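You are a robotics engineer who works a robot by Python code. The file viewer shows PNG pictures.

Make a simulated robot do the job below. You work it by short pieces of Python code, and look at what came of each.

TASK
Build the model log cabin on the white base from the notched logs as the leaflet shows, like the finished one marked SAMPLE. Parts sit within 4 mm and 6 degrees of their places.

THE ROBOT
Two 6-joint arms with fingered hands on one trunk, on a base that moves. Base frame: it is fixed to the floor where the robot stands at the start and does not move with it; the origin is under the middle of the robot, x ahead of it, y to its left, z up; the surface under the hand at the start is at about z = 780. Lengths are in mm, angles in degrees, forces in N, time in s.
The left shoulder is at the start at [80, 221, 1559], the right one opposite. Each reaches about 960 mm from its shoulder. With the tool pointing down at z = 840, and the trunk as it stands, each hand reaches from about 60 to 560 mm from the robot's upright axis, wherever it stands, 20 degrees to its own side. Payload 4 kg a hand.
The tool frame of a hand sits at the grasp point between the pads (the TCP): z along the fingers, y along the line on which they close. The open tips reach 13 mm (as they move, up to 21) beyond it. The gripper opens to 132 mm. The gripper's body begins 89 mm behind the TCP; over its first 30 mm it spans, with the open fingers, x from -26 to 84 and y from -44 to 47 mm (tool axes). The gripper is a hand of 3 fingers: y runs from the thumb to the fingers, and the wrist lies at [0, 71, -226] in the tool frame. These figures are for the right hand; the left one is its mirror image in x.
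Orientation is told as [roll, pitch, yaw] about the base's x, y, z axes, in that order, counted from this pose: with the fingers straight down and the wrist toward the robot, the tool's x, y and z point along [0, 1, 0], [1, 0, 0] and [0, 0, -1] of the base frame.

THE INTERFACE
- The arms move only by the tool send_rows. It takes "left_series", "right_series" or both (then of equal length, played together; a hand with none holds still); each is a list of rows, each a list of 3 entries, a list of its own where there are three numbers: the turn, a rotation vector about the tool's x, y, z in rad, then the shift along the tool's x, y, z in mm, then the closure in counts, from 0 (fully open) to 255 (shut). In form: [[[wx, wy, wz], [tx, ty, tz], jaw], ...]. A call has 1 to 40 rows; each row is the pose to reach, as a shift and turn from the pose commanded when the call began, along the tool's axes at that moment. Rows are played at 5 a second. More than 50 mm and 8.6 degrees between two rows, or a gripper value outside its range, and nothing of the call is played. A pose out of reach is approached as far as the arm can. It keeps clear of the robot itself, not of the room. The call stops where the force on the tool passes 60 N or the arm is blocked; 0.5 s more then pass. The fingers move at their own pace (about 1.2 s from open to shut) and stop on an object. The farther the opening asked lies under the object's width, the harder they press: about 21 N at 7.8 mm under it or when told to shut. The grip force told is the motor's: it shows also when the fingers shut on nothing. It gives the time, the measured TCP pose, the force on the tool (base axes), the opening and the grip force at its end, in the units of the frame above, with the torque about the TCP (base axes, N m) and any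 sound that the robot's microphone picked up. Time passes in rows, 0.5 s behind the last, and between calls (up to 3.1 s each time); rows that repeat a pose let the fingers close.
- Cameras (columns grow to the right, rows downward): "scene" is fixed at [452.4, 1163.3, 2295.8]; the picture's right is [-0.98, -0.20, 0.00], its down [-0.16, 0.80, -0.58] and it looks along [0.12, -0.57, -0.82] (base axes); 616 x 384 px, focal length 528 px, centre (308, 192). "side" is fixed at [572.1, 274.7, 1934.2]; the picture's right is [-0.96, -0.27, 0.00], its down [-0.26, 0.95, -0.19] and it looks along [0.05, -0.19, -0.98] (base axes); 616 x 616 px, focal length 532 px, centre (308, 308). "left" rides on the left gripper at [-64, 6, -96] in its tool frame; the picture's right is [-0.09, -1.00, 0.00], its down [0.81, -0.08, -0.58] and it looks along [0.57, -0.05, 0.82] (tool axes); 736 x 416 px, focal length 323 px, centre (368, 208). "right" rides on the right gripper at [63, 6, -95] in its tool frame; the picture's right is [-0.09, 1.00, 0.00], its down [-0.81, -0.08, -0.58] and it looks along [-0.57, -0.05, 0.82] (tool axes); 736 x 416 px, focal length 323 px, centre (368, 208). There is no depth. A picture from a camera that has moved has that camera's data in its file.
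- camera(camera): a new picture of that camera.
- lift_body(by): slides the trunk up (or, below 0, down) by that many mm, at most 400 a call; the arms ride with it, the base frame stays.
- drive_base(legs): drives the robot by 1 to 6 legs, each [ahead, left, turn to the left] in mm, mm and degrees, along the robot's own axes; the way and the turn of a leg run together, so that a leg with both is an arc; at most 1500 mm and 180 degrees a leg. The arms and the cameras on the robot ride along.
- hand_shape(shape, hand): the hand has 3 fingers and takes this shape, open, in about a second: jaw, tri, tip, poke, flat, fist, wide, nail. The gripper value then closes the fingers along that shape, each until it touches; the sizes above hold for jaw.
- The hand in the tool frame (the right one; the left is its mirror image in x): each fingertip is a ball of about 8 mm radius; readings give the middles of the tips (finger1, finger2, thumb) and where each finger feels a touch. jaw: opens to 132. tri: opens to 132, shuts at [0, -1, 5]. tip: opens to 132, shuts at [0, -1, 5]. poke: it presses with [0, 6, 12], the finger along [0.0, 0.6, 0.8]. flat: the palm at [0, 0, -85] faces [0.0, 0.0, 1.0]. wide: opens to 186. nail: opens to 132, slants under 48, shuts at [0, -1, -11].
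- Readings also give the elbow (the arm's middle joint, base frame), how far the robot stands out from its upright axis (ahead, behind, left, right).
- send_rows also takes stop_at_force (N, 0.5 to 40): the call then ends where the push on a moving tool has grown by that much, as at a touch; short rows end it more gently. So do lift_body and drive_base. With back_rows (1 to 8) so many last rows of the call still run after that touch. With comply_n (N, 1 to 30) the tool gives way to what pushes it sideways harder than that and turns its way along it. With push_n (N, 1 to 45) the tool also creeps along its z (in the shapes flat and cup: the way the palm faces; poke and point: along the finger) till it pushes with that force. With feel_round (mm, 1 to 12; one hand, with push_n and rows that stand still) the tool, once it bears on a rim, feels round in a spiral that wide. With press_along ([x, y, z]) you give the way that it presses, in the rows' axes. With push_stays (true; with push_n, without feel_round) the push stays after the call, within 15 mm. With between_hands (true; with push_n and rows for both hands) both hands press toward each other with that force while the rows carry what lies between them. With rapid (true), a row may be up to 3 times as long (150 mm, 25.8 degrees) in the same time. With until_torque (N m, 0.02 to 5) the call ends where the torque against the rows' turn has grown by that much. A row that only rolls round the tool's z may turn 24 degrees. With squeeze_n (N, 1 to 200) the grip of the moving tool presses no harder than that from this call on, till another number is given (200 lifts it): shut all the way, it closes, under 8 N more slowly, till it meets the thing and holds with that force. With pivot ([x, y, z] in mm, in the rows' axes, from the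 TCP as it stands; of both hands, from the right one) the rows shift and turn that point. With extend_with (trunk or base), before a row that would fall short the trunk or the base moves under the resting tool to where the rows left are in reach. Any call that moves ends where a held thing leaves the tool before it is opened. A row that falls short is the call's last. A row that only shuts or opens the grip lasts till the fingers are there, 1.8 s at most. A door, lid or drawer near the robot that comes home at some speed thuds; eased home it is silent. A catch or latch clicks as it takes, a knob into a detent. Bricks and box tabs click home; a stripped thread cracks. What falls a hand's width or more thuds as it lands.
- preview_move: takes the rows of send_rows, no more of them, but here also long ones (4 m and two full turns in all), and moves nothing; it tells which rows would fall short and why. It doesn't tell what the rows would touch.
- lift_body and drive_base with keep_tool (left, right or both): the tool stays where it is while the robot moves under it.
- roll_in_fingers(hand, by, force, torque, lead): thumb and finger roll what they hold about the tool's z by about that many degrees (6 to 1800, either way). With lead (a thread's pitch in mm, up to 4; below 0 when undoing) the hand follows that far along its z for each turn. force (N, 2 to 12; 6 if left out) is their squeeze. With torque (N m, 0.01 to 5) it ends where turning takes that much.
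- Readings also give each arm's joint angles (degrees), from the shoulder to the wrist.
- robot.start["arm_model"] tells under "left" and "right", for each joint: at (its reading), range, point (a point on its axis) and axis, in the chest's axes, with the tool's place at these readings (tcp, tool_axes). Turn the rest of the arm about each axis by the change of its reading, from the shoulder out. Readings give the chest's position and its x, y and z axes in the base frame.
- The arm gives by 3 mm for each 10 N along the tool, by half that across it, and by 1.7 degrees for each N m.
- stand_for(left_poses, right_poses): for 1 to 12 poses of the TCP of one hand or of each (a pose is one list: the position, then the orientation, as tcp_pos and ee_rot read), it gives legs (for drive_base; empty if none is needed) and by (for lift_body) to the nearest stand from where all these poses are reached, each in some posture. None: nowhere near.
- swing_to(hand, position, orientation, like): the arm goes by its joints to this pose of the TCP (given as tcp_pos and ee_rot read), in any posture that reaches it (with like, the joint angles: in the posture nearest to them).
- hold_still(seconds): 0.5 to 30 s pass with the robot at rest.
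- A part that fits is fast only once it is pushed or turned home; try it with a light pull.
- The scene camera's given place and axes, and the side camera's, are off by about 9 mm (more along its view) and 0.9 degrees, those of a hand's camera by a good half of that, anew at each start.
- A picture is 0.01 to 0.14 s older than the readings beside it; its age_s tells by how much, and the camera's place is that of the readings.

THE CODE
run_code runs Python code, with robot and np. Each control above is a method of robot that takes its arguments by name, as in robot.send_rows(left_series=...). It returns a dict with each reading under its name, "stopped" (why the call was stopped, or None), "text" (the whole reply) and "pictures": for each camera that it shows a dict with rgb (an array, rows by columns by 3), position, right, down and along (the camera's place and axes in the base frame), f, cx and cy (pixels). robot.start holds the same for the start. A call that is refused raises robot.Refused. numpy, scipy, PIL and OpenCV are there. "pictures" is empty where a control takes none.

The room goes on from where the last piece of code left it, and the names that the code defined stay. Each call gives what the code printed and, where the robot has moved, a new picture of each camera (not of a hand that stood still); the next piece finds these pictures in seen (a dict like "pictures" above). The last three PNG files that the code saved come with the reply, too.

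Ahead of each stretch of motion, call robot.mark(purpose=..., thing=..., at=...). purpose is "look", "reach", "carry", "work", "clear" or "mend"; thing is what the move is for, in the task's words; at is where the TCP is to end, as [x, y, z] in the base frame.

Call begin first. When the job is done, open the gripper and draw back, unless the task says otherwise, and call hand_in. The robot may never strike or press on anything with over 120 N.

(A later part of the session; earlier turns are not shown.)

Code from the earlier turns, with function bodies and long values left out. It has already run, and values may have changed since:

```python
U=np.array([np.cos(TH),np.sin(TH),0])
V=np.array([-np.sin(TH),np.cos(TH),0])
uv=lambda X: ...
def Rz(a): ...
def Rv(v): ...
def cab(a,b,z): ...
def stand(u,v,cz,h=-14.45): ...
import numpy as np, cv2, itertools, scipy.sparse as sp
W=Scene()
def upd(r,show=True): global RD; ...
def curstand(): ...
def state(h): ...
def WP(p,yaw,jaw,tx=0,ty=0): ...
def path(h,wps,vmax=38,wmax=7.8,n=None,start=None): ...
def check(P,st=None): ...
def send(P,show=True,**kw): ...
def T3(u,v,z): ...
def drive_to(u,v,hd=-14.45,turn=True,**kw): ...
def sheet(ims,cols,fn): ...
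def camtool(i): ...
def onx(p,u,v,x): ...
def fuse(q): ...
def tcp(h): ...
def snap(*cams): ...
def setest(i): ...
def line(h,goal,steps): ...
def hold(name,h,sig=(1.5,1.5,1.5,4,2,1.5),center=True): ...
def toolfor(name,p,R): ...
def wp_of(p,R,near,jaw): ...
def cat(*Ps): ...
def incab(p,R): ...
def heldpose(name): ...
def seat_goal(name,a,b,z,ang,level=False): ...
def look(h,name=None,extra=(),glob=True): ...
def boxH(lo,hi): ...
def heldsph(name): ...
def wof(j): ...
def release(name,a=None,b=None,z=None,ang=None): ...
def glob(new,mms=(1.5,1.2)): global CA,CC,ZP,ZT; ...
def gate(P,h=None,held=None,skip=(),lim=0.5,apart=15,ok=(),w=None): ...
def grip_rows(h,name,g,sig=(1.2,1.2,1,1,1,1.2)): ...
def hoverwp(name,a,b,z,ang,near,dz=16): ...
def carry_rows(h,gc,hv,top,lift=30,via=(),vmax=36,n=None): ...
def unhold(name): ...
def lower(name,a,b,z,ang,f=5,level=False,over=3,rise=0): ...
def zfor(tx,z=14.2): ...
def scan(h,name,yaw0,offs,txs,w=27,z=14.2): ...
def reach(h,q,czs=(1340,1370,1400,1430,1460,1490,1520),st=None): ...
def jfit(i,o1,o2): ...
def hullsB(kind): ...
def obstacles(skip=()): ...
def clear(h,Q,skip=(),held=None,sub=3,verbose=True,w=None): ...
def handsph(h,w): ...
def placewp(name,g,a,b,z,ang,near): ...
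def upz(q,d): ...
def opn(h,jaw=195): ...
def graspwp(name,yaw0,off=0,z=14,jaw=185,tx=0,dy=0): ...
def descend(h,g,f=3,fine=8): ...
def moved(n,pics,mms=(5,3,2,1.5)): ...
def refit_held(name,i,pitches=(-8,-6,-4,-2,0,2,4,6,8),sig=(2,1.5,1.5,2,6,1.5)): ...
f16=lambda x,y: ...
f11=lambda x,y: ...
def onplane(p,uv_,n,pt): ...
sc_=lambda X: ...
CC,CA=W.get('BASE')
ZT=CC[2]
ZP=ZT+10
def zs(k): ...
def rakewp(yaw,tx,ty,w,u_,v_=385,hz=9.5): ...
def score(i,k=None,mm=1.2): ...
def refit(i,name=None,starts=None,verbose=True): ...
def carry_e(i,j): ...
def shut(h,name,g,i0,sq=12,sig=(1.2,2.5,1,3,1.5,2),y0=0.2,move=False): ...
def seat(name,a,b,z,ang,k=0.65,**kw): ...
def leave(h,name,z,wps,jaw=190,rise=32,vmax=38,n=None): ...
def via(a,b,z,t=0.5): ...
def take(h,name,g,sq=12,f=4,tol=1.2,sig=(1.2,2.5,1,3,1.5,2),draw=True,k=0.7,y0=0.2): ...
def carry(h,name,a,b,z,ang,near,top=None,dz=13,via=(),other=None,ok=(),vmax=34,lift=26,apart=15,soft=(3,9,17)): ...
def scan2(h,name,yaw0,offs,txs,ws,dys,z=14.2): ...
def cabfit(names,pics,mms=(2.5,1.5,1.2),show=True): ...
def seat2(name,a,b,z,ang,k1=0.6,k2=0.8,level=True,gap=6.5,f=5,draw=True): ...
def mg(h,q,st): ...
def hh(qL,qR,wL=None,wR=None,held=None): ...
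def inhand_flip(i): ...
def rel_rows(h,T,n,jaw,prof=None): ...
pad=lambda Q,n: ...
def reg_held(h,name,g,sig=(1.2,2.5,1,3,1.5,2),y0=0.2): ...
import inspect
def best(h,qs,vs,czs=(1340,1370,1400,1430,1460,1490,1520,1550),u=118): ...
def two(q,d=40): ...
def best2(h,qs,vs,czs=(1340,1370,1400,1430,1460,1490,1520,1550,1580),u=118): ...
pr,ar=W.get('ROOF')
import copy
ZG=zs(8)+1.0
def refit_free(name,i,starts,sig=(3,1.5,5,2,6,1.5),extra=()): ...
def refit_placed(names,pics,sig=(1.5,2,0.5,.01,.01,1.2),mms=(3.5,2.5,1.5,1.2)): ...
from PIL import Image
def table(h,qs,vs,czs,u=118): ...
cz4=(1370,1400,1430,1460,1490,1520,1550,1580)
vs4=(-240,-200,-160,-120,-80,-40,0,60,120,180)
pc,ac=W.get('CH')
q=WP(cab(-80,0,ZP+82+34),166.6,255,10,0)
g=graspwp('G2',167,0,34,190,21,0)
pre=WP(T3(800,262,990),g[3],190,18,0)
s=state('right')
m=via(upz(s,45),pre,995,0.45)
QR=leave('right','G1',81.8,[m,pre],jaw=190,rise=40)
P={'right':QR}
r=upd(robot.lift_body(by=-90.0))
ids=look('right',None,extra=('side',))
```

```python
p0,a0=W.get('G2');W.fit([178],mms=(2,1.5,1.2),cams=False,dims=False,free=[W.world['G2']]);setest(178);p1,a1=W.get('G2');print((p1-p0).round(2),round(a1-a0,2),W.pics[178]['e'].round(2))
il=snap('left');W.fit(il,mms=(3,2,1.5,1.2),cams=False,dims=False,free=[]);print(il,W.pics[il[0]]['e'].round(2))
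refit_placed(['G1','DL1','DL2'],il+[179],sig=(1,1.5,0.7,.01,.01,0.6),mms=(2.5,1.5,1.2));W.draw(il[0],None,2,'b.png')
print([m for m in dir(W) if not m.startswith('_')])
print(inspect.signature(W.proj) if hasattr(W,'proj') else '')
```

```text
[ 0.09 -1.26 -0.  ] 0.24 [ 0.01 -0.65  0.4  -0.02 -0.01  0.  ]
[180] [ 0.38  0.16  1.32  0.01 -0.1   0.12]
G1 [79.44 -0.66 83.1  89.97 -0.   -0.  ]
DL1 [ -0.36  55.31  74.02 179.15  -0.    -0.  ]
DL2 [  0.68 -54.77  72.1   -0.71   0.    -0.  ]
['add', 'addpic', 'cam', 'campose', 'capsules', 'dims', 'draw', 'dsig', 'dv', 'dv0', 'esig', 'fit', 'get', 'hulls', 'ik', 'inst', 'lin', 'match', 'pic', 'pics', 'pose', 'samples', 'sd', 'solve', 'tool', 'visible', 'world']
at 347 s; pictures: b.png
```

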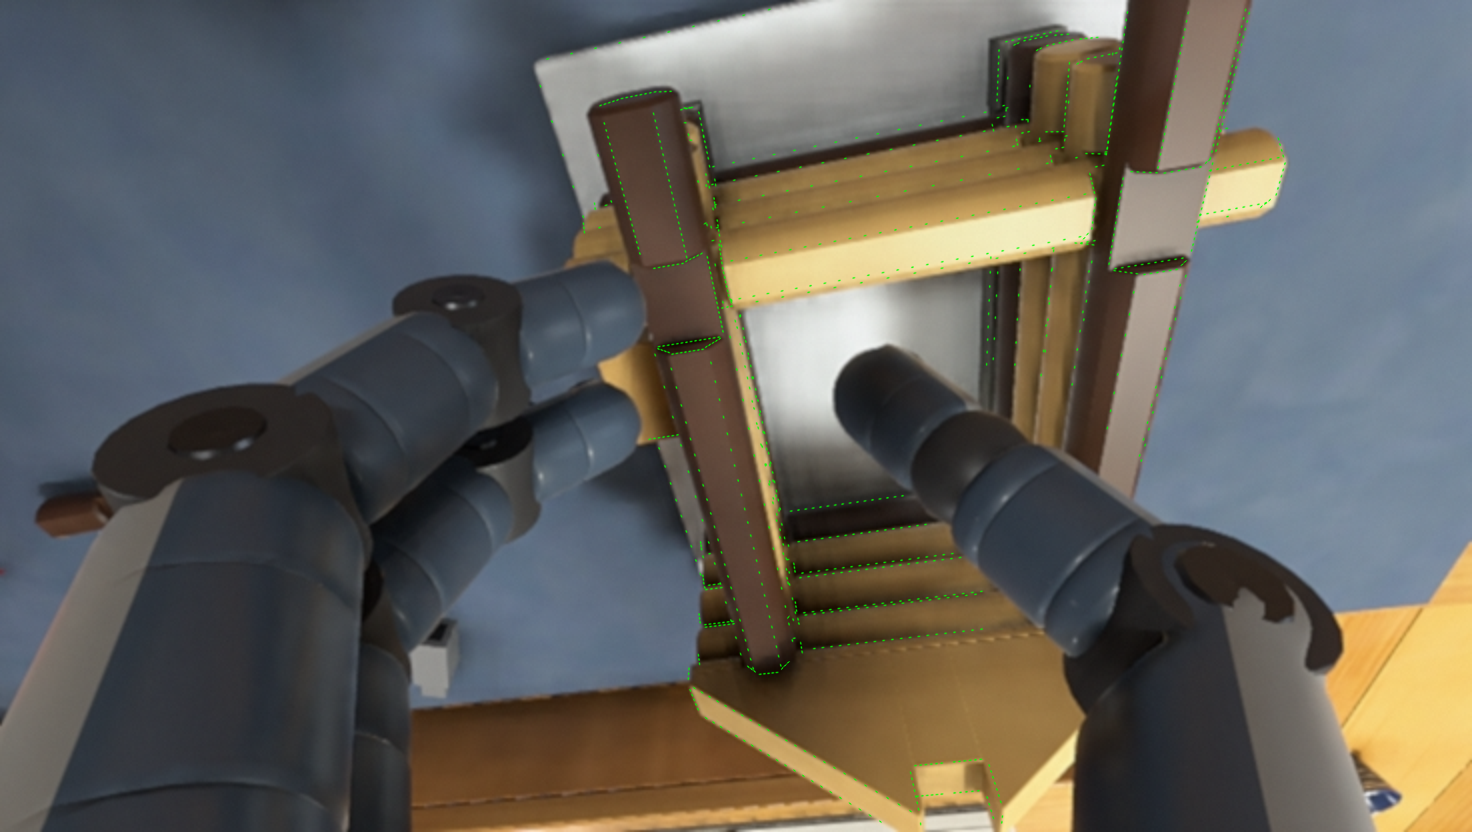

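```python
refit_placed(['DL1','DL2'],[174,175,180],sig=(1.5,2,2,4,2,1),mms=(2,1.5,1.2))
refit_placed(['G1'],[175,179,180],sig=(1.5,2,2,2,2,1),mms=(2,1.5,1.2))
refit_placed(['LS5','LS6','LL2','LW2'],[174,175,180],sig=(1,1,1.5,3,1,.6),mms=(1.5,1.2))
for i in(174,175,180):print(i,W.pics[i]['e'].round(2))
W.draw(180,(480,0,700,260),5,'a.png');W.draw(175,(560,150,736,416),4,'b.png')
```

```text
DL1 [ -0.07  55.13  73.38 178.83   0.11   0.23]
DL2 [  1.04 -55.    72.09  -0.81  -0.26  -0.1 ]
G1 [79.85 -1.2  82.8  89.98 -0.3  -0.39]
LS5 [80.6   0.45 62.18 89.94 -0.33  0.06]
LS6 [-80.12   1.8   62.49  91.03   0.3    0.32]
LL2 [  0.2   56.    51.37 179.79  -0.39   1.28]
LW2 [  0.37 -53.65  50.6   -0.58  -1.53  -1.64]
174 [-0.48 -0.46  1.08  0.05  0.07 -0.12]
175 [-0.47 -0.4   0.74  0.05  0.   -0.01]
180 [ 0.18  0.28  1.68  0.   -0.15  0.08]
at 347 s; pictures: a.png, b.png
```

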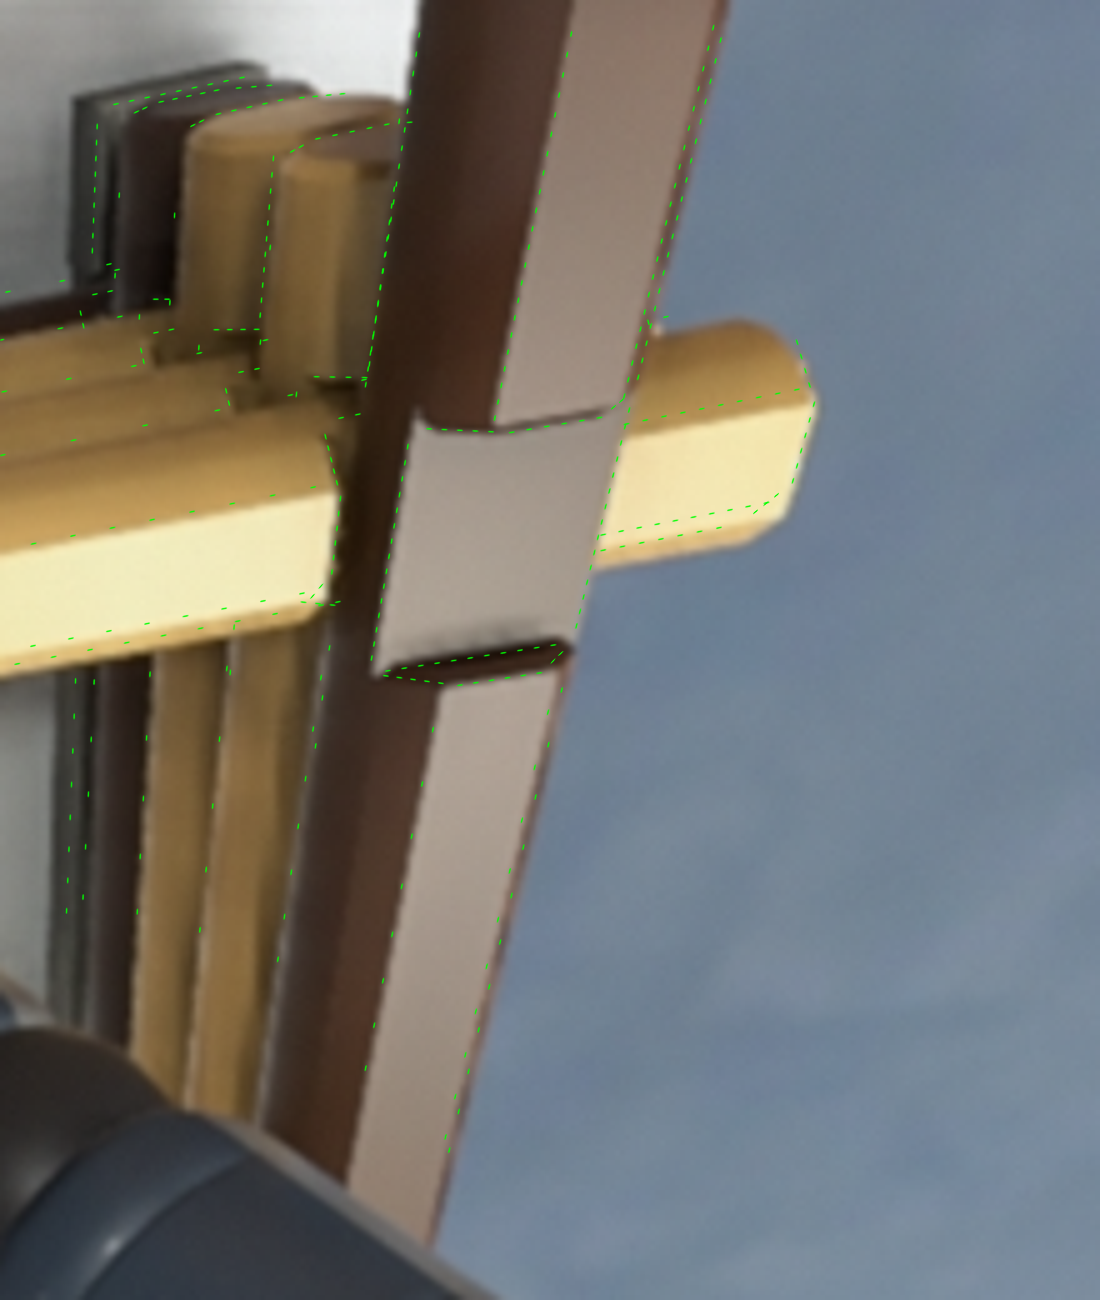

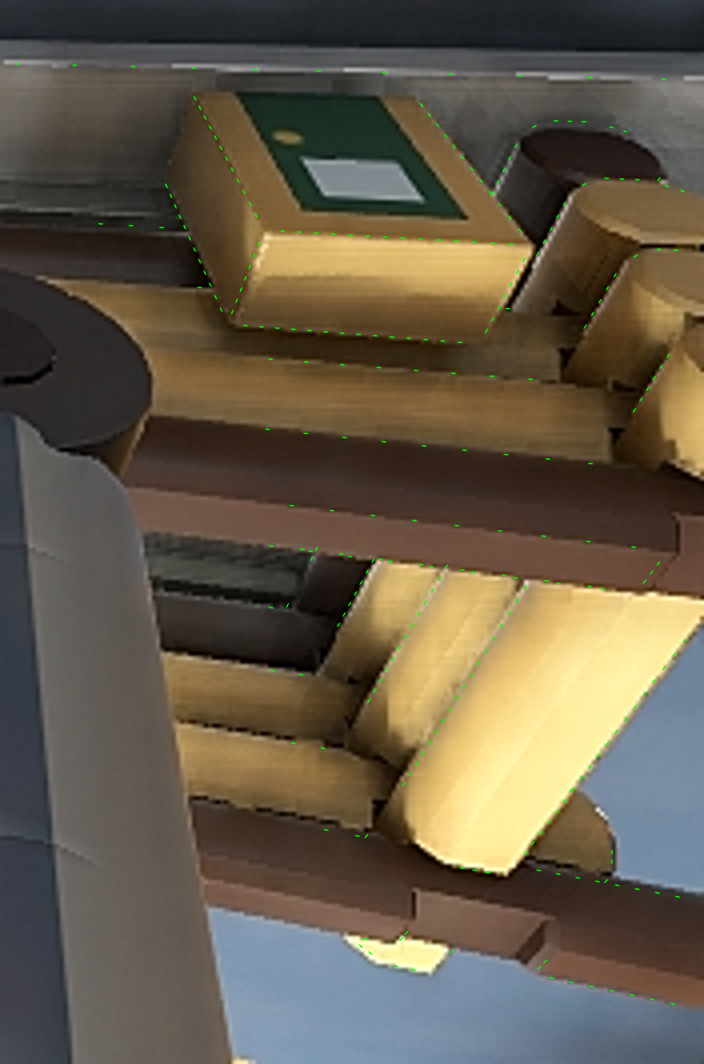

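```python
for n in('LL2','LW2'):
    k=W.pics[172]['world'][n];W.world[n]=k
    for i in(174,175,180):W.pics[i]['world'][n]=k
refit(180,None)
refit_placed(['DL1','DL2','G1','LS6'],[174,175,180],sig=(1.5,2,1,.01,.01,1),mms=(2,1.5,1.2)) if False else None
for n,v in (('DL1',(0.2,55.2,72.9,179.0)),('DL2',(1.0,-55.0,72.2,-0.75)),('G1',(79.9,-0.8,82.4,90.0)),('LS6',(-79.8,1.5,62.0,90.5))):
    W.add(n,W.inst[W.world[n]]['kind'],cab(v[0],v[1],ZP+v[2]),Rz(CA+v[3]),mode='free',sig=(1,1,.7,.01,.01,.6))
import cv2
def proj(i,X):
    o,R=W.campose(W.pics[i])[:2];q=W.pics[i];Y=(np.atleast_2d(X)-o)@R
    return np.c_[q['cx']+q['f']*Y[:,0]/Y[:,2],q['cy']+q['f']*Y[:,1]/Y[:,2]]
print(W.campose(W.pics[178]),W.pics[178]['o'],W.pics[178]['R'])
```

```text
(0, 0, 0) 350 [0.2 0.2 1.7]; (2, 0, 0) 347 [0.3 0.2 1.7]; (-2, 0, 0) 261 [-1.2  0.2  2.5]; (0, 2, 0) 322 [0.1 0.5 1.6]; (0, -2, 0) 252 [ 0.1 -0.6  1.7]; (0, 0, 2) 352 [0.2 0.2 1.8]; (0, 0, -2) 265 [0.  0.4 1.4]; 
best e [ 0.16  0.23  1.76  0.02 -0.13  0.07]
(array([ 681.86089676, -394.01429827,  995.87260595]), array([[-0.8869793 ,  0.11928656,  0.44613724],
       [ 0.34621589,  0.8110875 ,  0.47145693],
       [-0.30561786,  0.57263233, -0.76071672]])) [ 690.23689881 -382.6471525   987.76419983] [[-0.88547496  0.11542371  0.45012384]
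 [ 0.34401939  0.81401056  0.46801439]
 [-0.3123856   0.56926635 -0.76049396]]
at 347 s; pictures: none, as the robot has not moved
```

```python
def overlay(i,lines,fn='a.png',sc=2,box=None):
    im=cv2.resize(W.pics[i]['rgb'],None,fx=sc,fy=sc,interpolation=cv2.INTER_CUBIC).copy()
    for X,col in lines:
        X=np.array(X);XX=np.vstack([a+(b-a)*np.linspace(0,1,30)[:,None] for a,b in zip(X[:-1],X[1:])]) if len(X)>1 else X
        for p in (proj(i,XX)+0.5)*sc-0.5:
            if np.all(np.abs(p)<1e4):cv2.circle(im,(int(round(p[0])),int(round(p[1]))),1,col,-1)
    if box:im=im[box[1]*sc:box[3]*sc,box[0]*sc:box[2]*sc]
    Image.fromarray(im).save(fn)
overlay(178,[([T3(911,-250,856),T3(911,100,856)],(0,255,0)),([T3(911,-250,ZT),T3(911,100,ZT)],(0,255,255)),([T3(918,-250,866),T3(918,-20,866)],(255,0,255)),([T3(925,-250,952),T3(925,-20,952)],(255,255,0))])
```

```text
at 347 s; pictures: a.png
```

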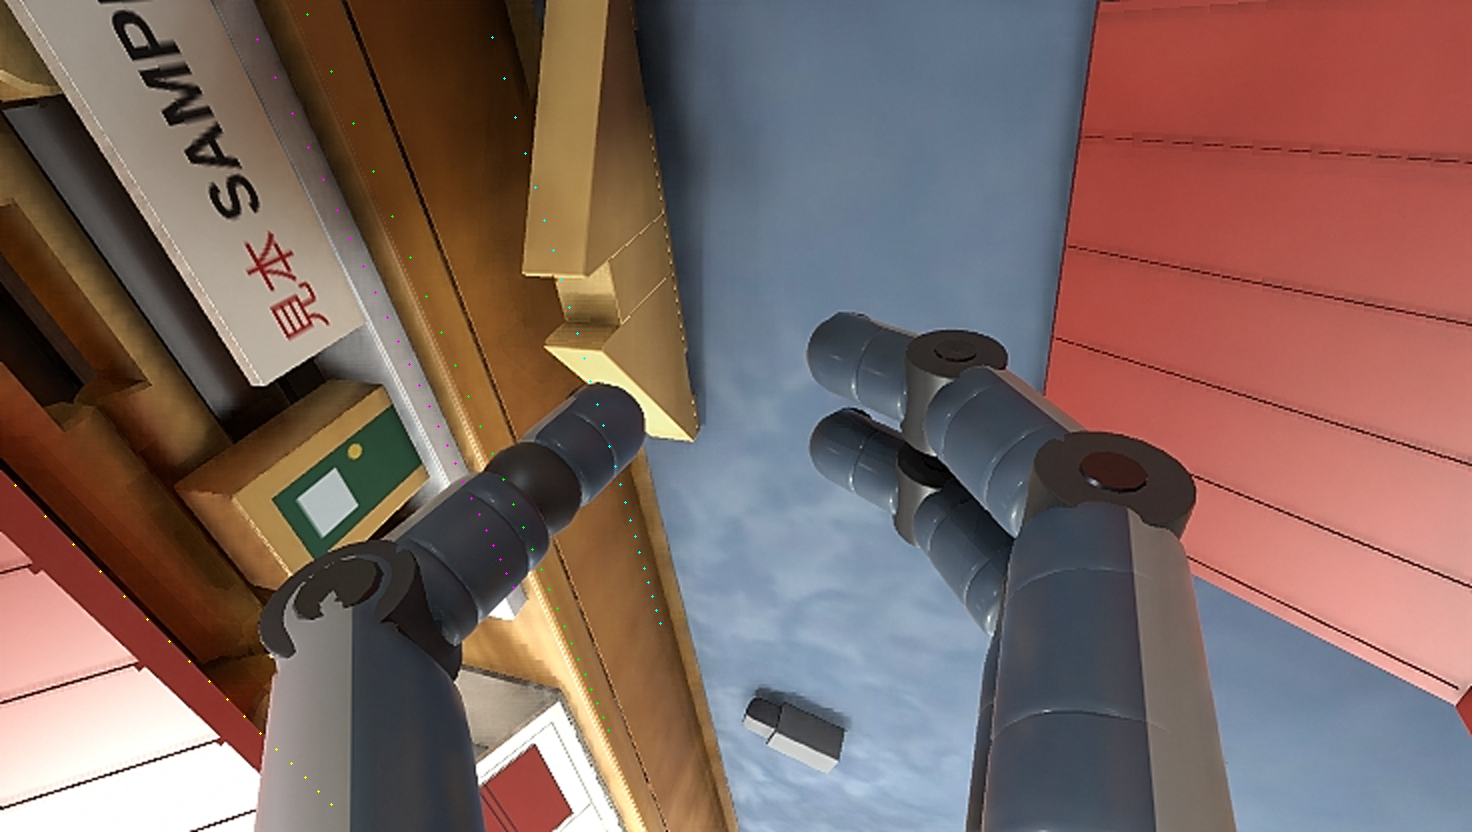

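```python
g=graspwp('G2',167,0,33,190,20,0);hvg=upz(g,36);s=state('right');s[6]=190
m=s+(hvg-s)*0.75;m[2]=hvg[2]+26
Q=path('right',[m,hvg],vmax=25);print(Q.round(1))
P={'right':Q};check(P);clear('right',np.vstack([Q,g]),w=34)
r=send(P,stop_at_force=6)
ids=look('right');W.draw(ids[0],None,2,'a.png');g=graspwp('G2',167,0,33,190,20,0);print((g-state('right')).round(1))
```

```text
[[ 751.6 -334.2  899.2  164.3   18.6   -0.1  190. ]
 [ 771.7 -338.6  894.   164.3   19.1   -0.   190. ]
 [ 790.1 -342.6  884.1  164.2   19.6   -0.   190. ]
 [ 802.8 -345.3  867.6  164.2   19.9   -0.   190. ]
 [ 807.  -346.2  857.8  164.2   20.     0.   190. ]]
rows 5 arms apart 273 {'right': (np.float64(16.0), 0, 6, [16.0, 26.0, 66.0, -26.0, -36.0, -150.0])}
clear [('sample', -0.4, 4.7), ('shelf', 3.4, 5.0), ('G2', 4.9, 4.0), ('table', 11.5, 5.0)]
t 350.7 stopped: None chest [106.2, -87.8, 1390.9] base [103.4, -89.7, -14.2]
  left [666.6, 231.5, 939.0] [0.3, 0.0, -119.7] F [0.5, -0.5, 0.9] w 31.9 gf 0.1 j [24.1, 7.2, 0.0, 113.6, -29.7, -92.1, -138.0]
  right [806.0, -348.0, 855.6] [0.2, 20.1, 164.4] F [0.4, -0.2, -0.2] w 34.1 gf 0.0 j [-16.1, 26.0, 0.0, 66.2, -26.1, -35.9, -149.8]
  * ["right joints allow a turn about the tool's z of: [110.0, -10.0]"]
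pic [181] e [ 0.75  0.29 -0.33  0.03  0.03 -0.05]
[ -0.5   0.7 -33.2  -0.2  -0.   -0.1   0. ]
at 351 s; pictures: scene, right, side, a.png
```

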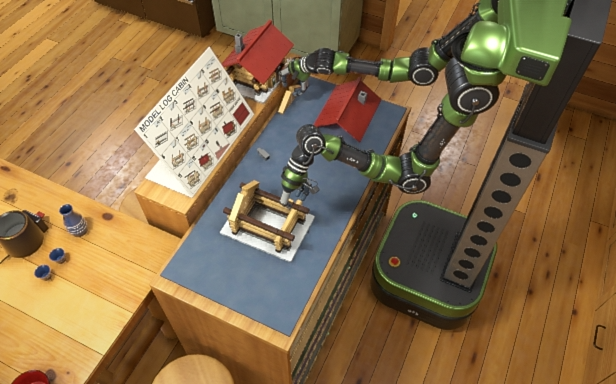

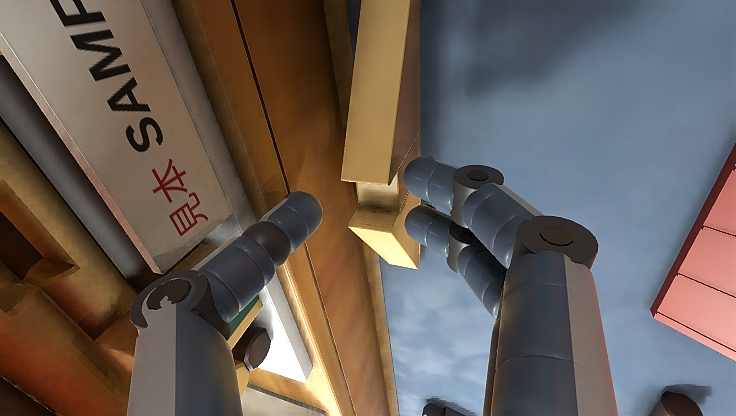

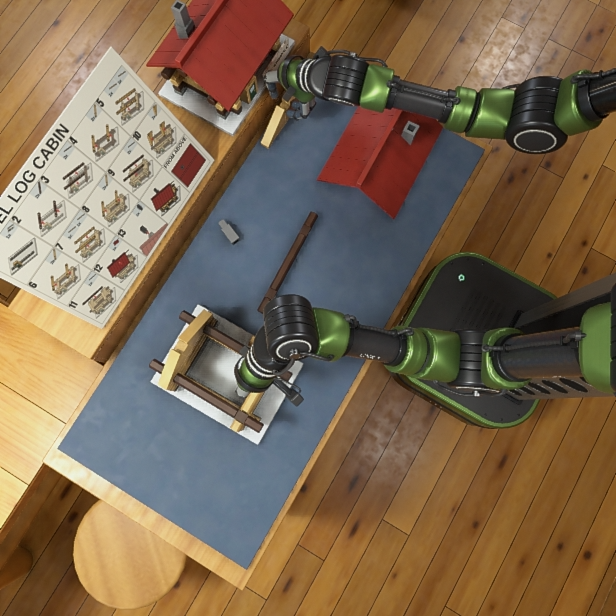

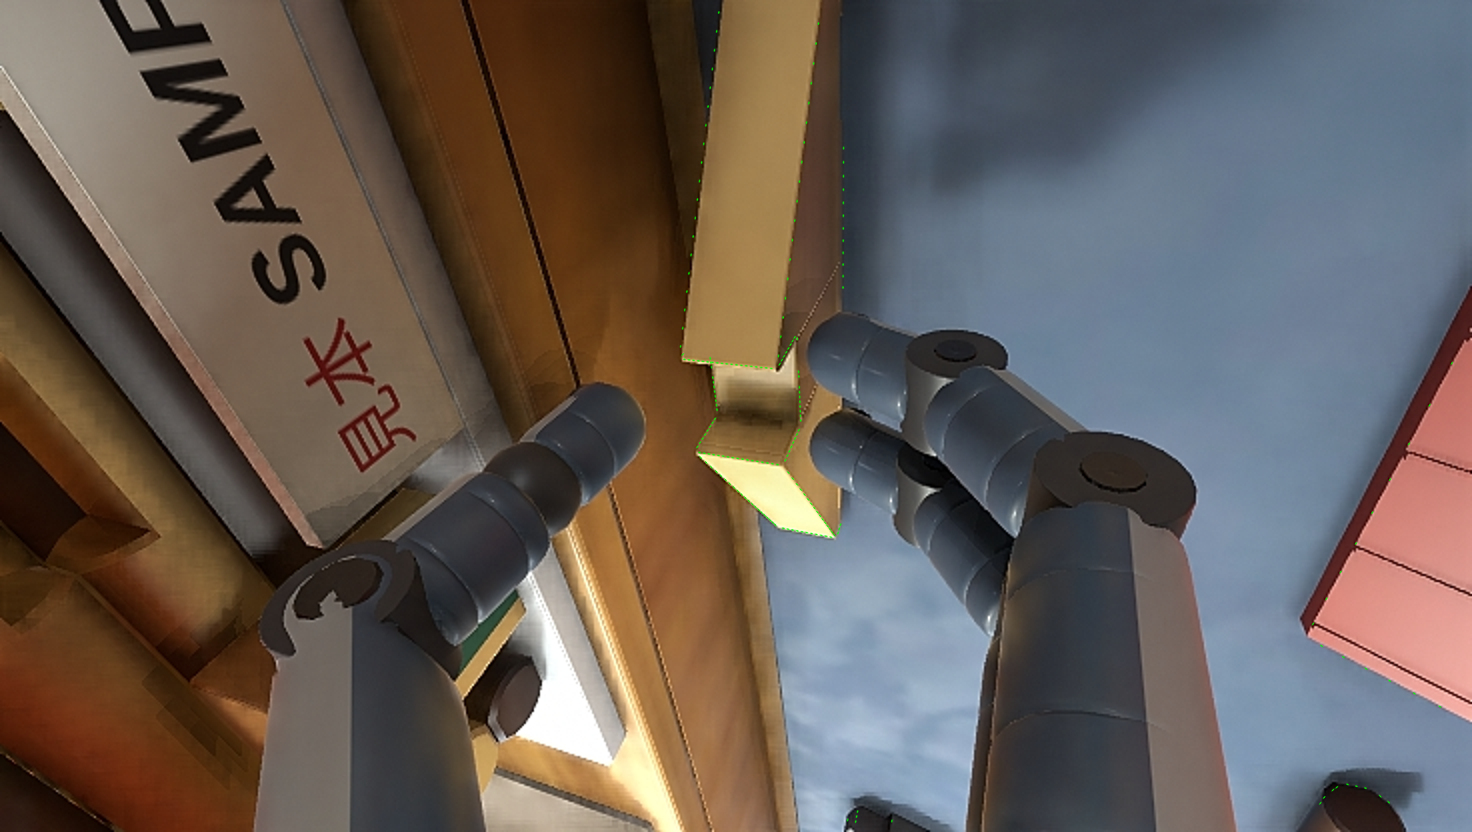

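```python
ids=take('right','G2',g,sq=11,sig=(1.2,2.5,1.5,6,1.5,2),f=3)
```

```text
clear [('sample', -0.7, 0.0), ('shelf', 3.4, 8.7), ('G2', 4.3, 0.0), ('table', 11.6, 10.0)]
shift [ -0.3   0.5 -33.2  -0.2  -0.   -0.1]
t 353.2 stopped: None chest [106.0, -87.8, 1390.9] base [103.4, -89.7, -14.2]
  left [666.5, 231.4, 939.0] [0.3, 0.0, -119.7] F [-0.6, -0.2, 0.3] w 31.9 gf 0.1 j [24.1, 7.2, 0.0, 113.6, -29.7, -92.1, -138.0]
  right [806.2, -345.2, 822.7] [-0.4, 19.8, 163.7] F [0.8, 0.2, 0.1] w 34.1 gf 0.0 j [-16.3, 27.0, 0.0, 59.2, -30.7, -31.1, -143.6]
  * ["right joints allow a turn about the tool's z of: [90.0, -10.0]"]
pic [182] e [ 1.02 -0.57 -0.44  0.03  0.04 -0.08]
left to go [-0.5 -1.  -0.8  0.6  0.2  0.4]
t 354.7 stopped: None chest [106.1, -87.8, 1390.9] base [103.4, -89.7, -14.2]
  left [666.6, 231.5, 939.0] [0.3, 0.0, -119.7] F [-1.1, -0.8, 0.0] w 31.9 gf 0.0 j [24.1, 7.2, 0.0, 113.6, -29.7, -92.1, -138.0]
  right [806.3, -345.1, 822.7] [-0.3, 19.9, 163.8] F [1.1, -0.1, -0.4] w 20.2 gf 11.4 j [-16.3, 27.0, 0.0, 59.2, -30.7, -31.1, -143.6]
  * ['left_mean force: [-0.09, 0.15, 0.2]', 'right_mean force: [-0.26, -0.02, 0.1]', 'right_touch: [[12.1, 10.9, 5.8], [-12.0, 11.0, 5.8], [0.1, -10.6, 1.0]]', "right joints allow a turn about the tool's z of: [90.0, -10.0]"]
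G2 in hand [ 0.01  3.98 23.89] cabin [ 192.4  -566.11   -9.53   87.34   -0.2    -7.7 ] score 112
at 355 s; pictures: scene, right, side, a.png
```

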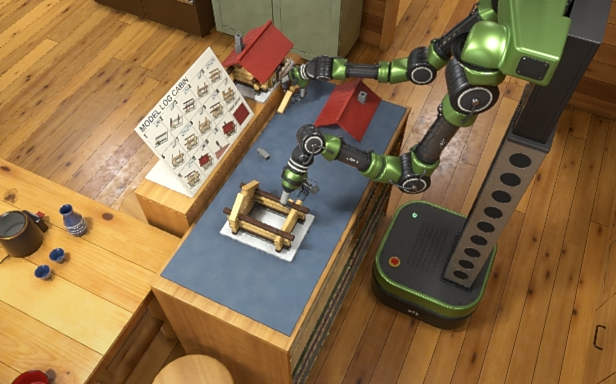

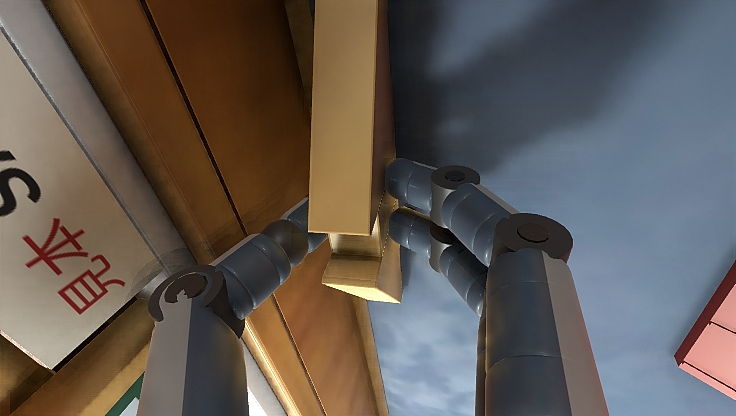

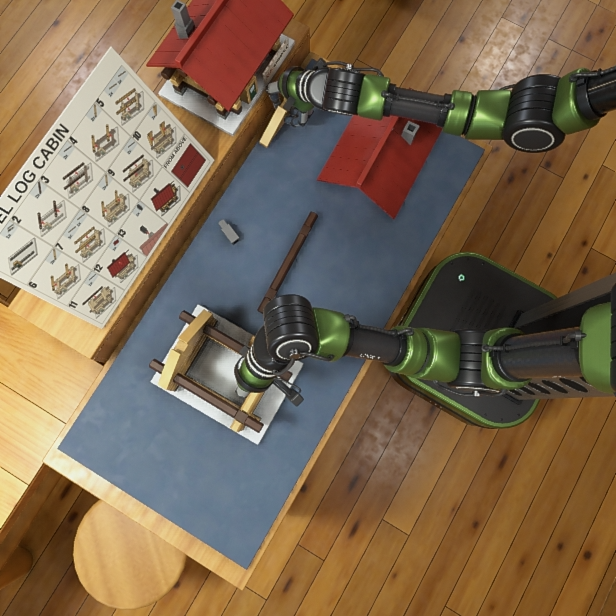

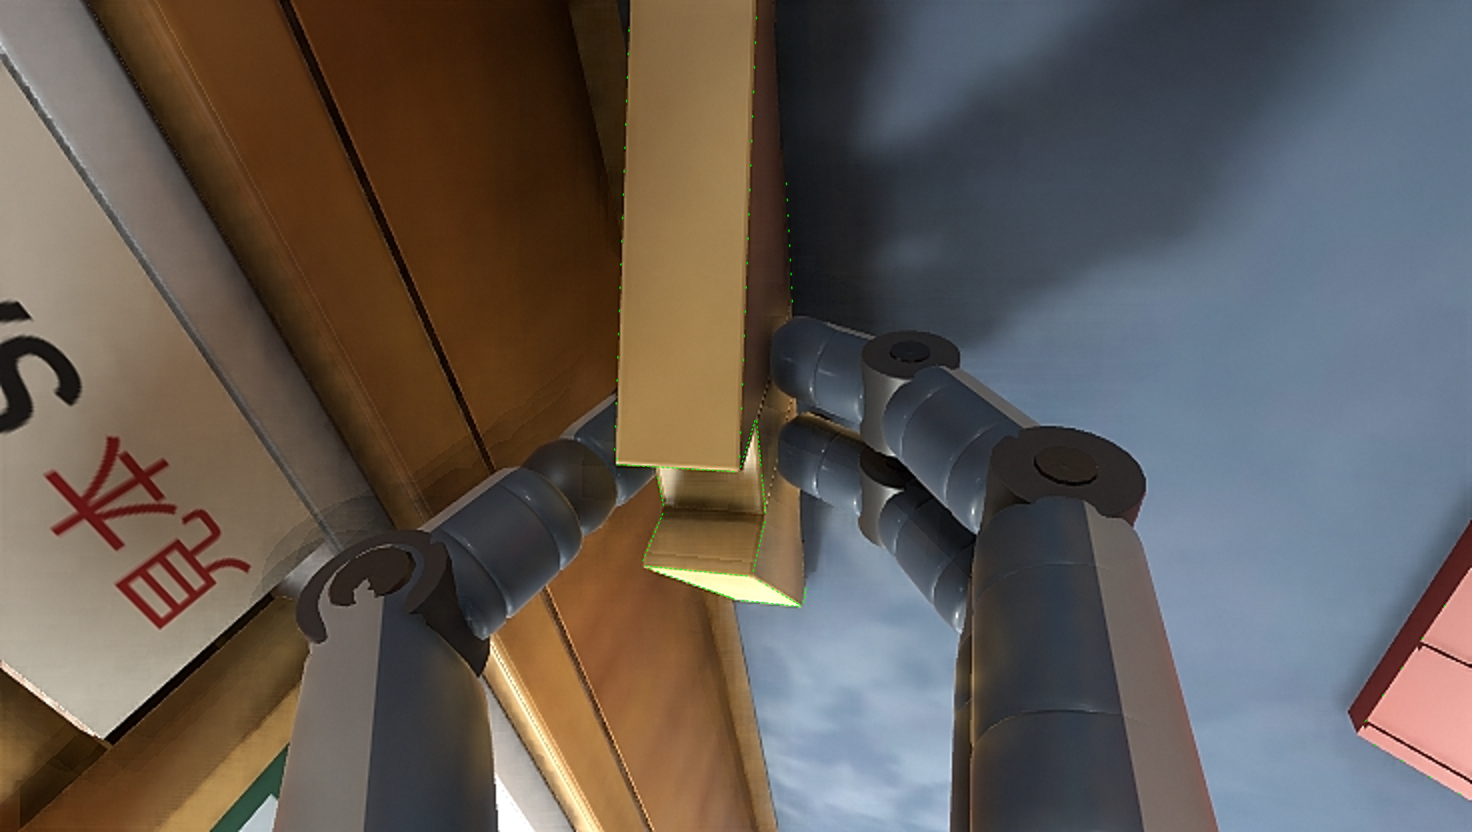

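```python
st=curstand();vs_=uv(np.array([st[0],st[1],0]));print(vs_)
S3=185.0
hv=hoverwp('G2',-79.5,0.8,ZG,90.5,167,dz=15);print(hv.round(1));reach('right',hv,st=stand(118,S3,0),czs=(1390,))
cp=hv.copy();cp[:3]+=(vs_[1]-S3)*V+(vs_[0]-118)*U;cp[2]+=28
gc=opn('right',255);pre=np.array([upz(gc,d) for d in (3,9,19)]);pre[:,:3]-=np.array([0.5,2,5])[:,None]*U
w1=pre[-1].copy();w1[:3]+=-18*U+[0,0,40];w2=w1+(cp-w1)*0.35;w2[2]=cp[2]-8
Q=np.vstack([pre,path('right',[w1,w2,cp],start=pre[-1],vmax=34)]);print(Q.round(1))
P={'right':Q};gate(P,'right',held='G2',ok=('sample',))
```

```text
[119.7 -58.5   0. ]
[679.  268.8 930.1 167.   12.2  -0.1 255. ]
1390:37(0.82,-78,-124)
[[ 807.3 -344.3  825.8  163.7   19.9   -0.4  255. ]
 [ 805.9 -344.   831.8  163.7   19.9   -0.4  255. ]
 [ 803.  -343.2  841.8  163.7   19.9   -0.4  255. ]
 [ 796.8 -342.5  857.5  163.7   19.9   -0.4  255. ]
 [ 782.3 -336.8  887.2  163.7   19.9   -0.4  255. ]
 [ 768.4 -316.5  909.8  163.9   19.6   -0.4  255. ]
 [ 757.2 -289.3  926.3  164.1   19.    -0.3  255. ]
 [ 746.8 -259.8  938.7  164.4   18.3   -0.3  255. ]
 [ 735.8 -229.1  947.2  164.7   17.7   -0.3  255. ]
 [ 722.9 -198.2  950.8  165.    17.    -0.3  255. ]
 [ 709.1 -167.5  952.7  165.2   16.4   -0.3  255. ]
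 [ 695.4 -136.7  954.3  165.5   15.7   -0.2  255. ]
 [ 681.7 -105.9  955.6  165.8   15.1   -0.2  255. ]
 [ 668.   -75.2  956.6  166.    14.5   -0.2  255. ]
 [ 654.2  -44.4  957.4  166.3   13.8   -0.2  255. ]
 [ 640.5  -13.6  957.8  166.6   13.2   -0.2  255. ]
 [ 626.8   17.2  958.1  166.8   12.6   -0.1  255. ]
 [ 619.9   32.6  958.1  167.    12.2   -0.1  255. ]]
rows 18 arms apart -16 {'right': (np.float64(19.1), 5, 9, [59.0, 27.0, 84.0, -43.0, -80.0, -127.0])}
clear [('*table', 2.6, 0.0), ('sample', 4.4, 0.0), ('shelf', 9.9, 0.0), ('table', 18.6, 0.0), ('*shelf', 27.2, 0.0)]
Traceback (most recent call last):
  File "code187", line 8, in <module>
    P={'right':Q};gate(P,'right',held='G2',ok=('sample',))
                  ~~~~^^^^^^^^^^^^^^^^^^^^^^^^^^^^^^^^^^^^
  File "code33", line 12, in gate
    if not good:raise RuntimeError('gate')
                ^^^^^^^^^^^^^^^^^^^^^^^^^^
RuntimeError: gate
at 355 s; pictures: none, as the robot has not moved
```

```python
S3=245.0
cp=hv.copy();cp[:3]+=(vs_[1]-S3)*V+(vs_[0]-118)*U;cp[2]+=28
w2=w1+(cp-w1)*0.35;w2[2]=cp[2]-8
Q=np.vstack([pre,path('right',[w1,w2,cp],start=pre[-1],vmax=34)])
P={'right':Q};gate(P,'right',held='G2',ok=('sample',))
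robot.mark(purpose='carry',thing='gable (near end)',at=[float(x) for x in upz(hv,-15)[:3]])
r=send(P)
ids=look('right','G2');print(round(score(ids[0],W.world['G2'])));W.draw(ids[0],None,2,'a.png')
```

```text
rows 17 arms apart 37 {'right': (np.float64(18.7), 5, 9, [56.0, 20.0, 96.0, -40.0, -81.0, -132.0])}
clear [('*table', 2.6, 0.0), ('sample', 4.4, 0.0), ('shelf', 9.9, 0.0), ('table', 18.6, 0.0), ('*shelf', 27.2, 0.0)]
t 358.6 stopped: None chest [104.5, -88.4, 1390.5] base [103.4, -89.7, -14.2]
  left [666.7, 231.7, 938.8] [0.3, 0.0, -119.7] F [0.5, -0.7, -1.0] w 31.9 gf 0.2 j [23.9, 7.3, 0.0, 113.4, -29.8, -92.1, -137.9]
  right [603.9, -27.1, 959.1] [0.0, 12.3, 167.0] F [0.5, -0.4, -0.1] w 19.2 gf 11.3 j [-56.1, 19.4, 0.0, 96.6, -40.7, -81.5, -132.3]
  * ['right_touch: [[12.7, 10.3, 4.8], [-11.7, 9.8, 5.1], [-0.4, -11.4, 3.5]]', "right joints allow a turn about the tool's z of: [60.0, -30.0]"]
pic [184] e [-0.49  0.05 -0.05  0.03 -0.1   0.05]
G2 in hand [ 0.86  5.65 32.65] cabin [ -84.86 -305.42  126.25   92.08   -0.11   -3.35]
61
at 359 s; pictures: scene, right, side, a.png
```

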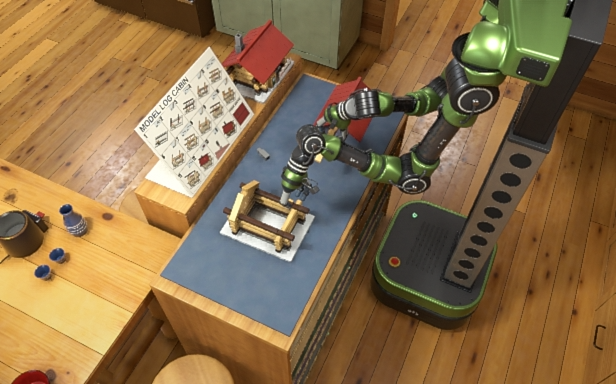

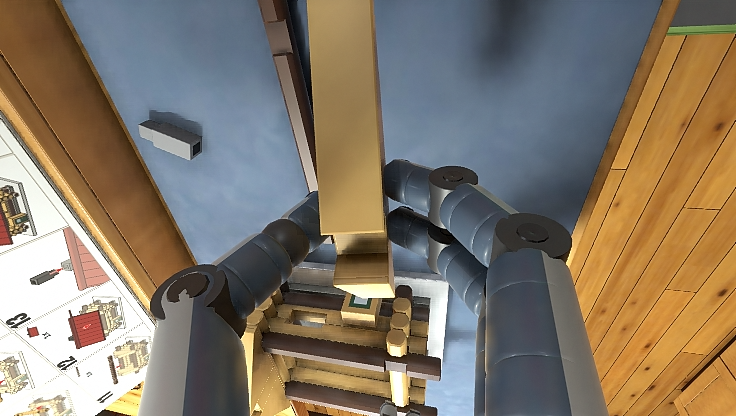

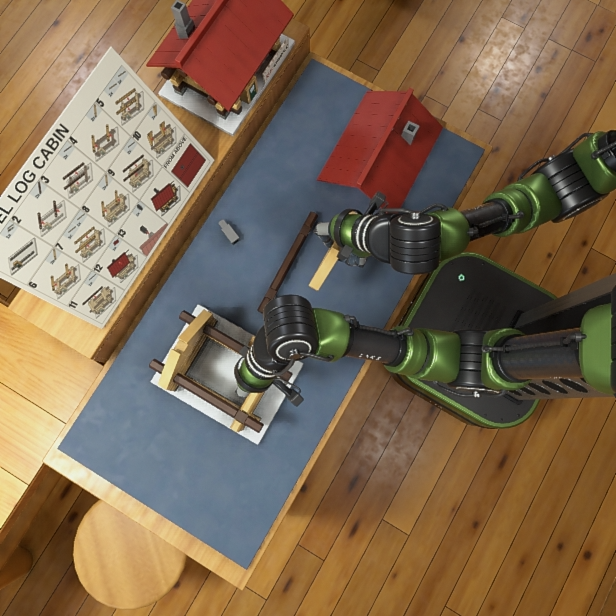

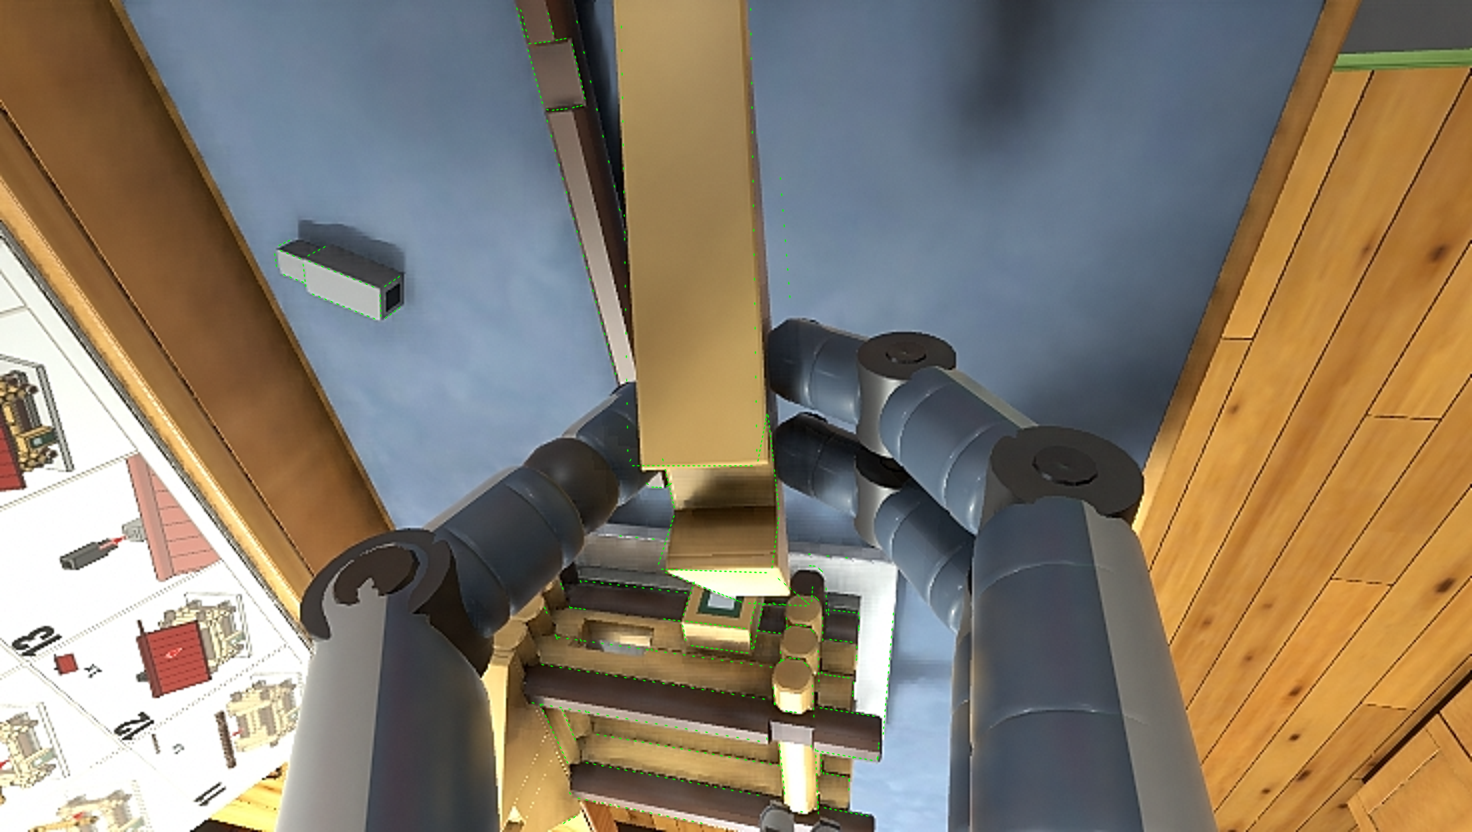

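```python
def refit6(name,i,starts,sig=(3,2,5,6,6,2),verbose=True,mms=(2.5,1.5,1.2),c=np.array([0,0,4.6]),pics=None):
    k=W.world[name];I0=copy.deepcopy(W.inst[k]);e0=W.pics[i]['e'].copy();res=[]
    for s_ in starts:
        I=W.inst[k]=copy.deepcopy(I0);G=Rv(np.radians(s_[3:]));I['p']=c+G@(I0['p']-c)+s_[:3];I['R']=G@I0['R'];I['p0'],I['R0']=I['p'].copy(),I['R'].copy();I['sig']=sig;W.pics[i]['e'][:]=e0
        W.fit(pics or [i],mms=mms,cams=False,dims=False,free=[k]);q=W.pics[i];W.match(i,1.2);r_=W.lin(q)[0];m=q['m']['K']==k;sc_=(q['m']['W']*np.exp(-(r_/0.8)**2))[m].sum()
        res.append((sc_,copy.deepcopy(W.inst[k]),q['e'].copy()))
        if verbose:print(s_,round(sc_),W.inst[k]['p'].round(1),incab(*heldpose(name)))
    b=max(res,key=lambda x:x[0]);W.inst[k]=b[1];W.pics[i]['e']=b[2];W.match(i,1.2);setest(i);print('best',round(b[0]),W.inst[k]['p'].round(2),incab(*heldpose(name)))
refit6('G2',184,[(0,0,dz,rx,0,0) for dz in(0,2) for rx in(-6,-3,0,3,6,9)])
W.draw(184,(250,0,480,330),4,'a.png')
```

```text
(0, 0, 0, -6, 0, 0) 55 [ 1.4  6.8 31.9] [ -86.09 -306.02  126.77   92.67   -0.05   -1.95]
(0, 0, 0, -3, 0, 0) 61 [ 0.1  4.1 33.8] [ -83.13 -304.62  125.46   91.86   -0.01   -5.46]
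(0, 0, 0, 0, 0, 0) 90 [-0.   2.  34.7] [ -80.86 -304.5   125.     90.88    0.51   -8.01]
(0, 0, 0, 3, 0, 0) 93 [ 0.3  1.8 34.7] [ -80.63 -304.82  125.1    90.72    0.76   -8.33]
(0, 0, 0, 6, 0, 0) 71 [ 2.5  1.5 32.9] [ -80.73 -306.98  126.84   90.45    1.16   -9.51]
(0, 0, 0, 9, 0, 0) 70 [ 2.6  0.9 32.8] [ -80.14 -307.13  127.08   90.35    1.23  -10.61]
(0, 0, 2, -6, 0, 0) 56 [ 2.2  4.8 32.9] [ -83.96 -306.73  126.16   91.58    1.2    -4.4 ]
(0, 0, 2, -3, 0, 0) 92 [ 0.9  1.9 34.3] [ -80.83 -305.44  125.42   90.61    1.02   -8.12]
(0, 0, 2, 0, 0, 0) 102 [ 0.6  1.3 34.7] [ -80.17 -305.08  125.18   90.37    0.96   -8.8 ]
(0, 0, 2, 3, 0, 0) 101 [ 0.7  1.3 34.6] [ -80.24 -305.22  125.29   90.34    0.97   -8.77]
(0, 0, 2, 6, 0, 0) 70 [ 3.   1.3 32.5] [ -80.59 -307.55  127.29   90.27    1.12   -9.89]
(0, 0, 2, 9, 0, 0) 70 [ 2.8  0.9 32.7] [ -80.2  -307.3   127.17   90.3     1.2   -10.5 ]
best 102 [ 0.56  1.3  34.7 ] [ -80.19 -305.02  125.24   90.37    0.96   -8.79]
at 359 s; pictures: a.png
```

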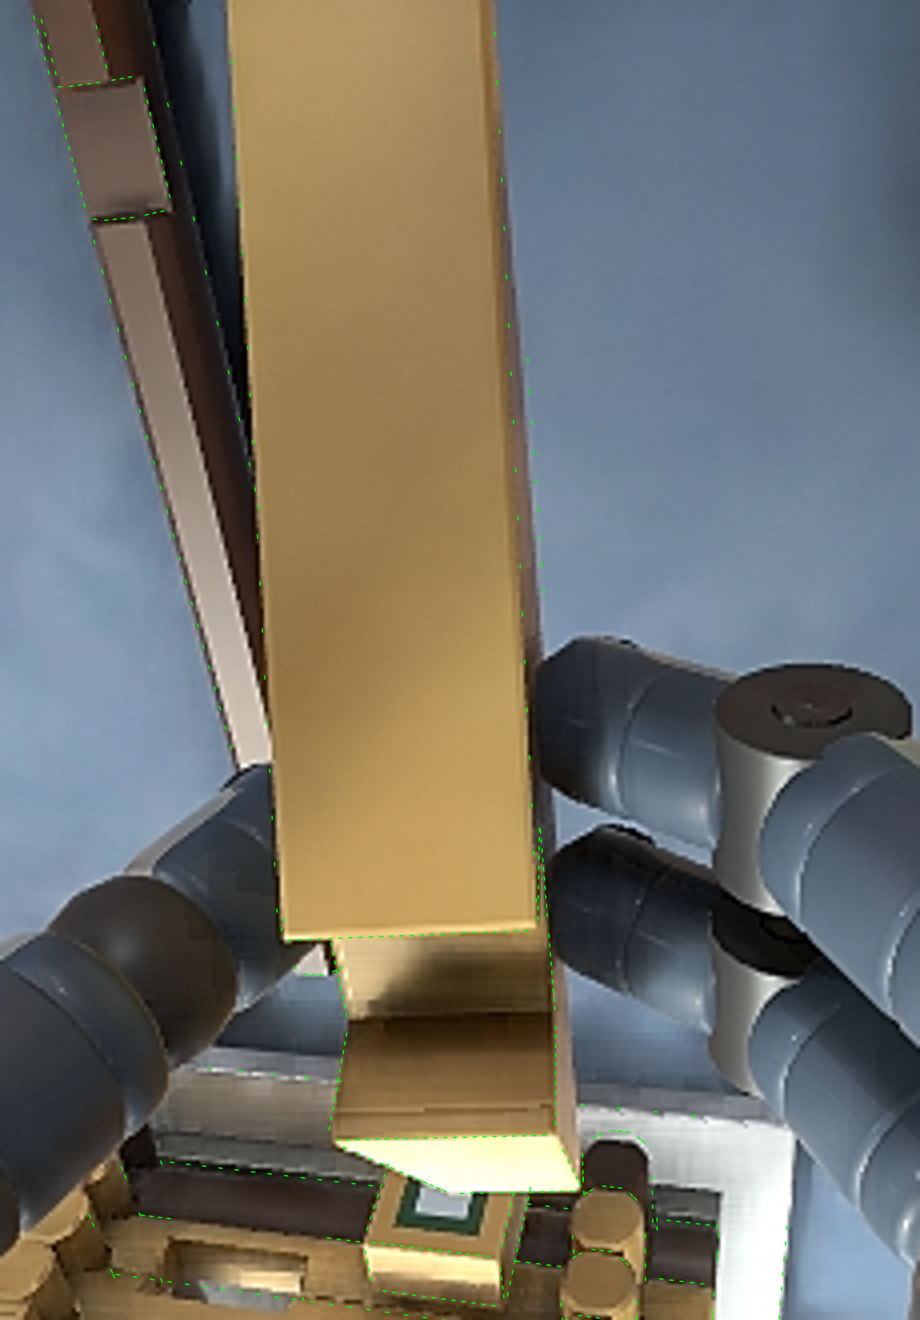

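```python
r=drive_to(119,246,turn=False);print(r['stopped'])
ids=look('right','G2');print(round(score(ids[0],W.world['G2'])));W.draw(ids[0],None,2,'a.png')
```

```text
t 361.6 stopped: None chest [181.9, 207.2, 1390.3] base [177.1, 207.5, -14.3]
  left [741.4, 529.5, 938.7] [0.3, 0.0, -119.6] F [-0.3, 0.3, -0.2] w 31.9 gf 0.0 j [23.9, 7.2, 0.0, 113.5, -29.8, -92.2, -137.9]
  right [679.2, 270.3, 958.8] [0.0, 12.2, 167.3] F [-0.1, -0.7, -1.0] w 19.2 gf 10.7 j [-56.0, 19.3, 0.0, 96.6, -40.5, -81.5, -132.3]
  * ['right_touch: [[12.0, 10.6, 4.6], [-11.9, 9.7, 5.0], [-0.2, -11.7, 3.0]]']
stand [ 119.4  246.  1390.3] -14.4
None
pic [185] e [-0.11  0.06  0.87  0.02 -0.04  0.02]
G2 in hand [-0.04  0.88 35.31] cabin [-74.44   2.34 125.63  90.67   0.87  -9.17]
102
at 362 s; pictures: scene, right, left, side, a.png
```

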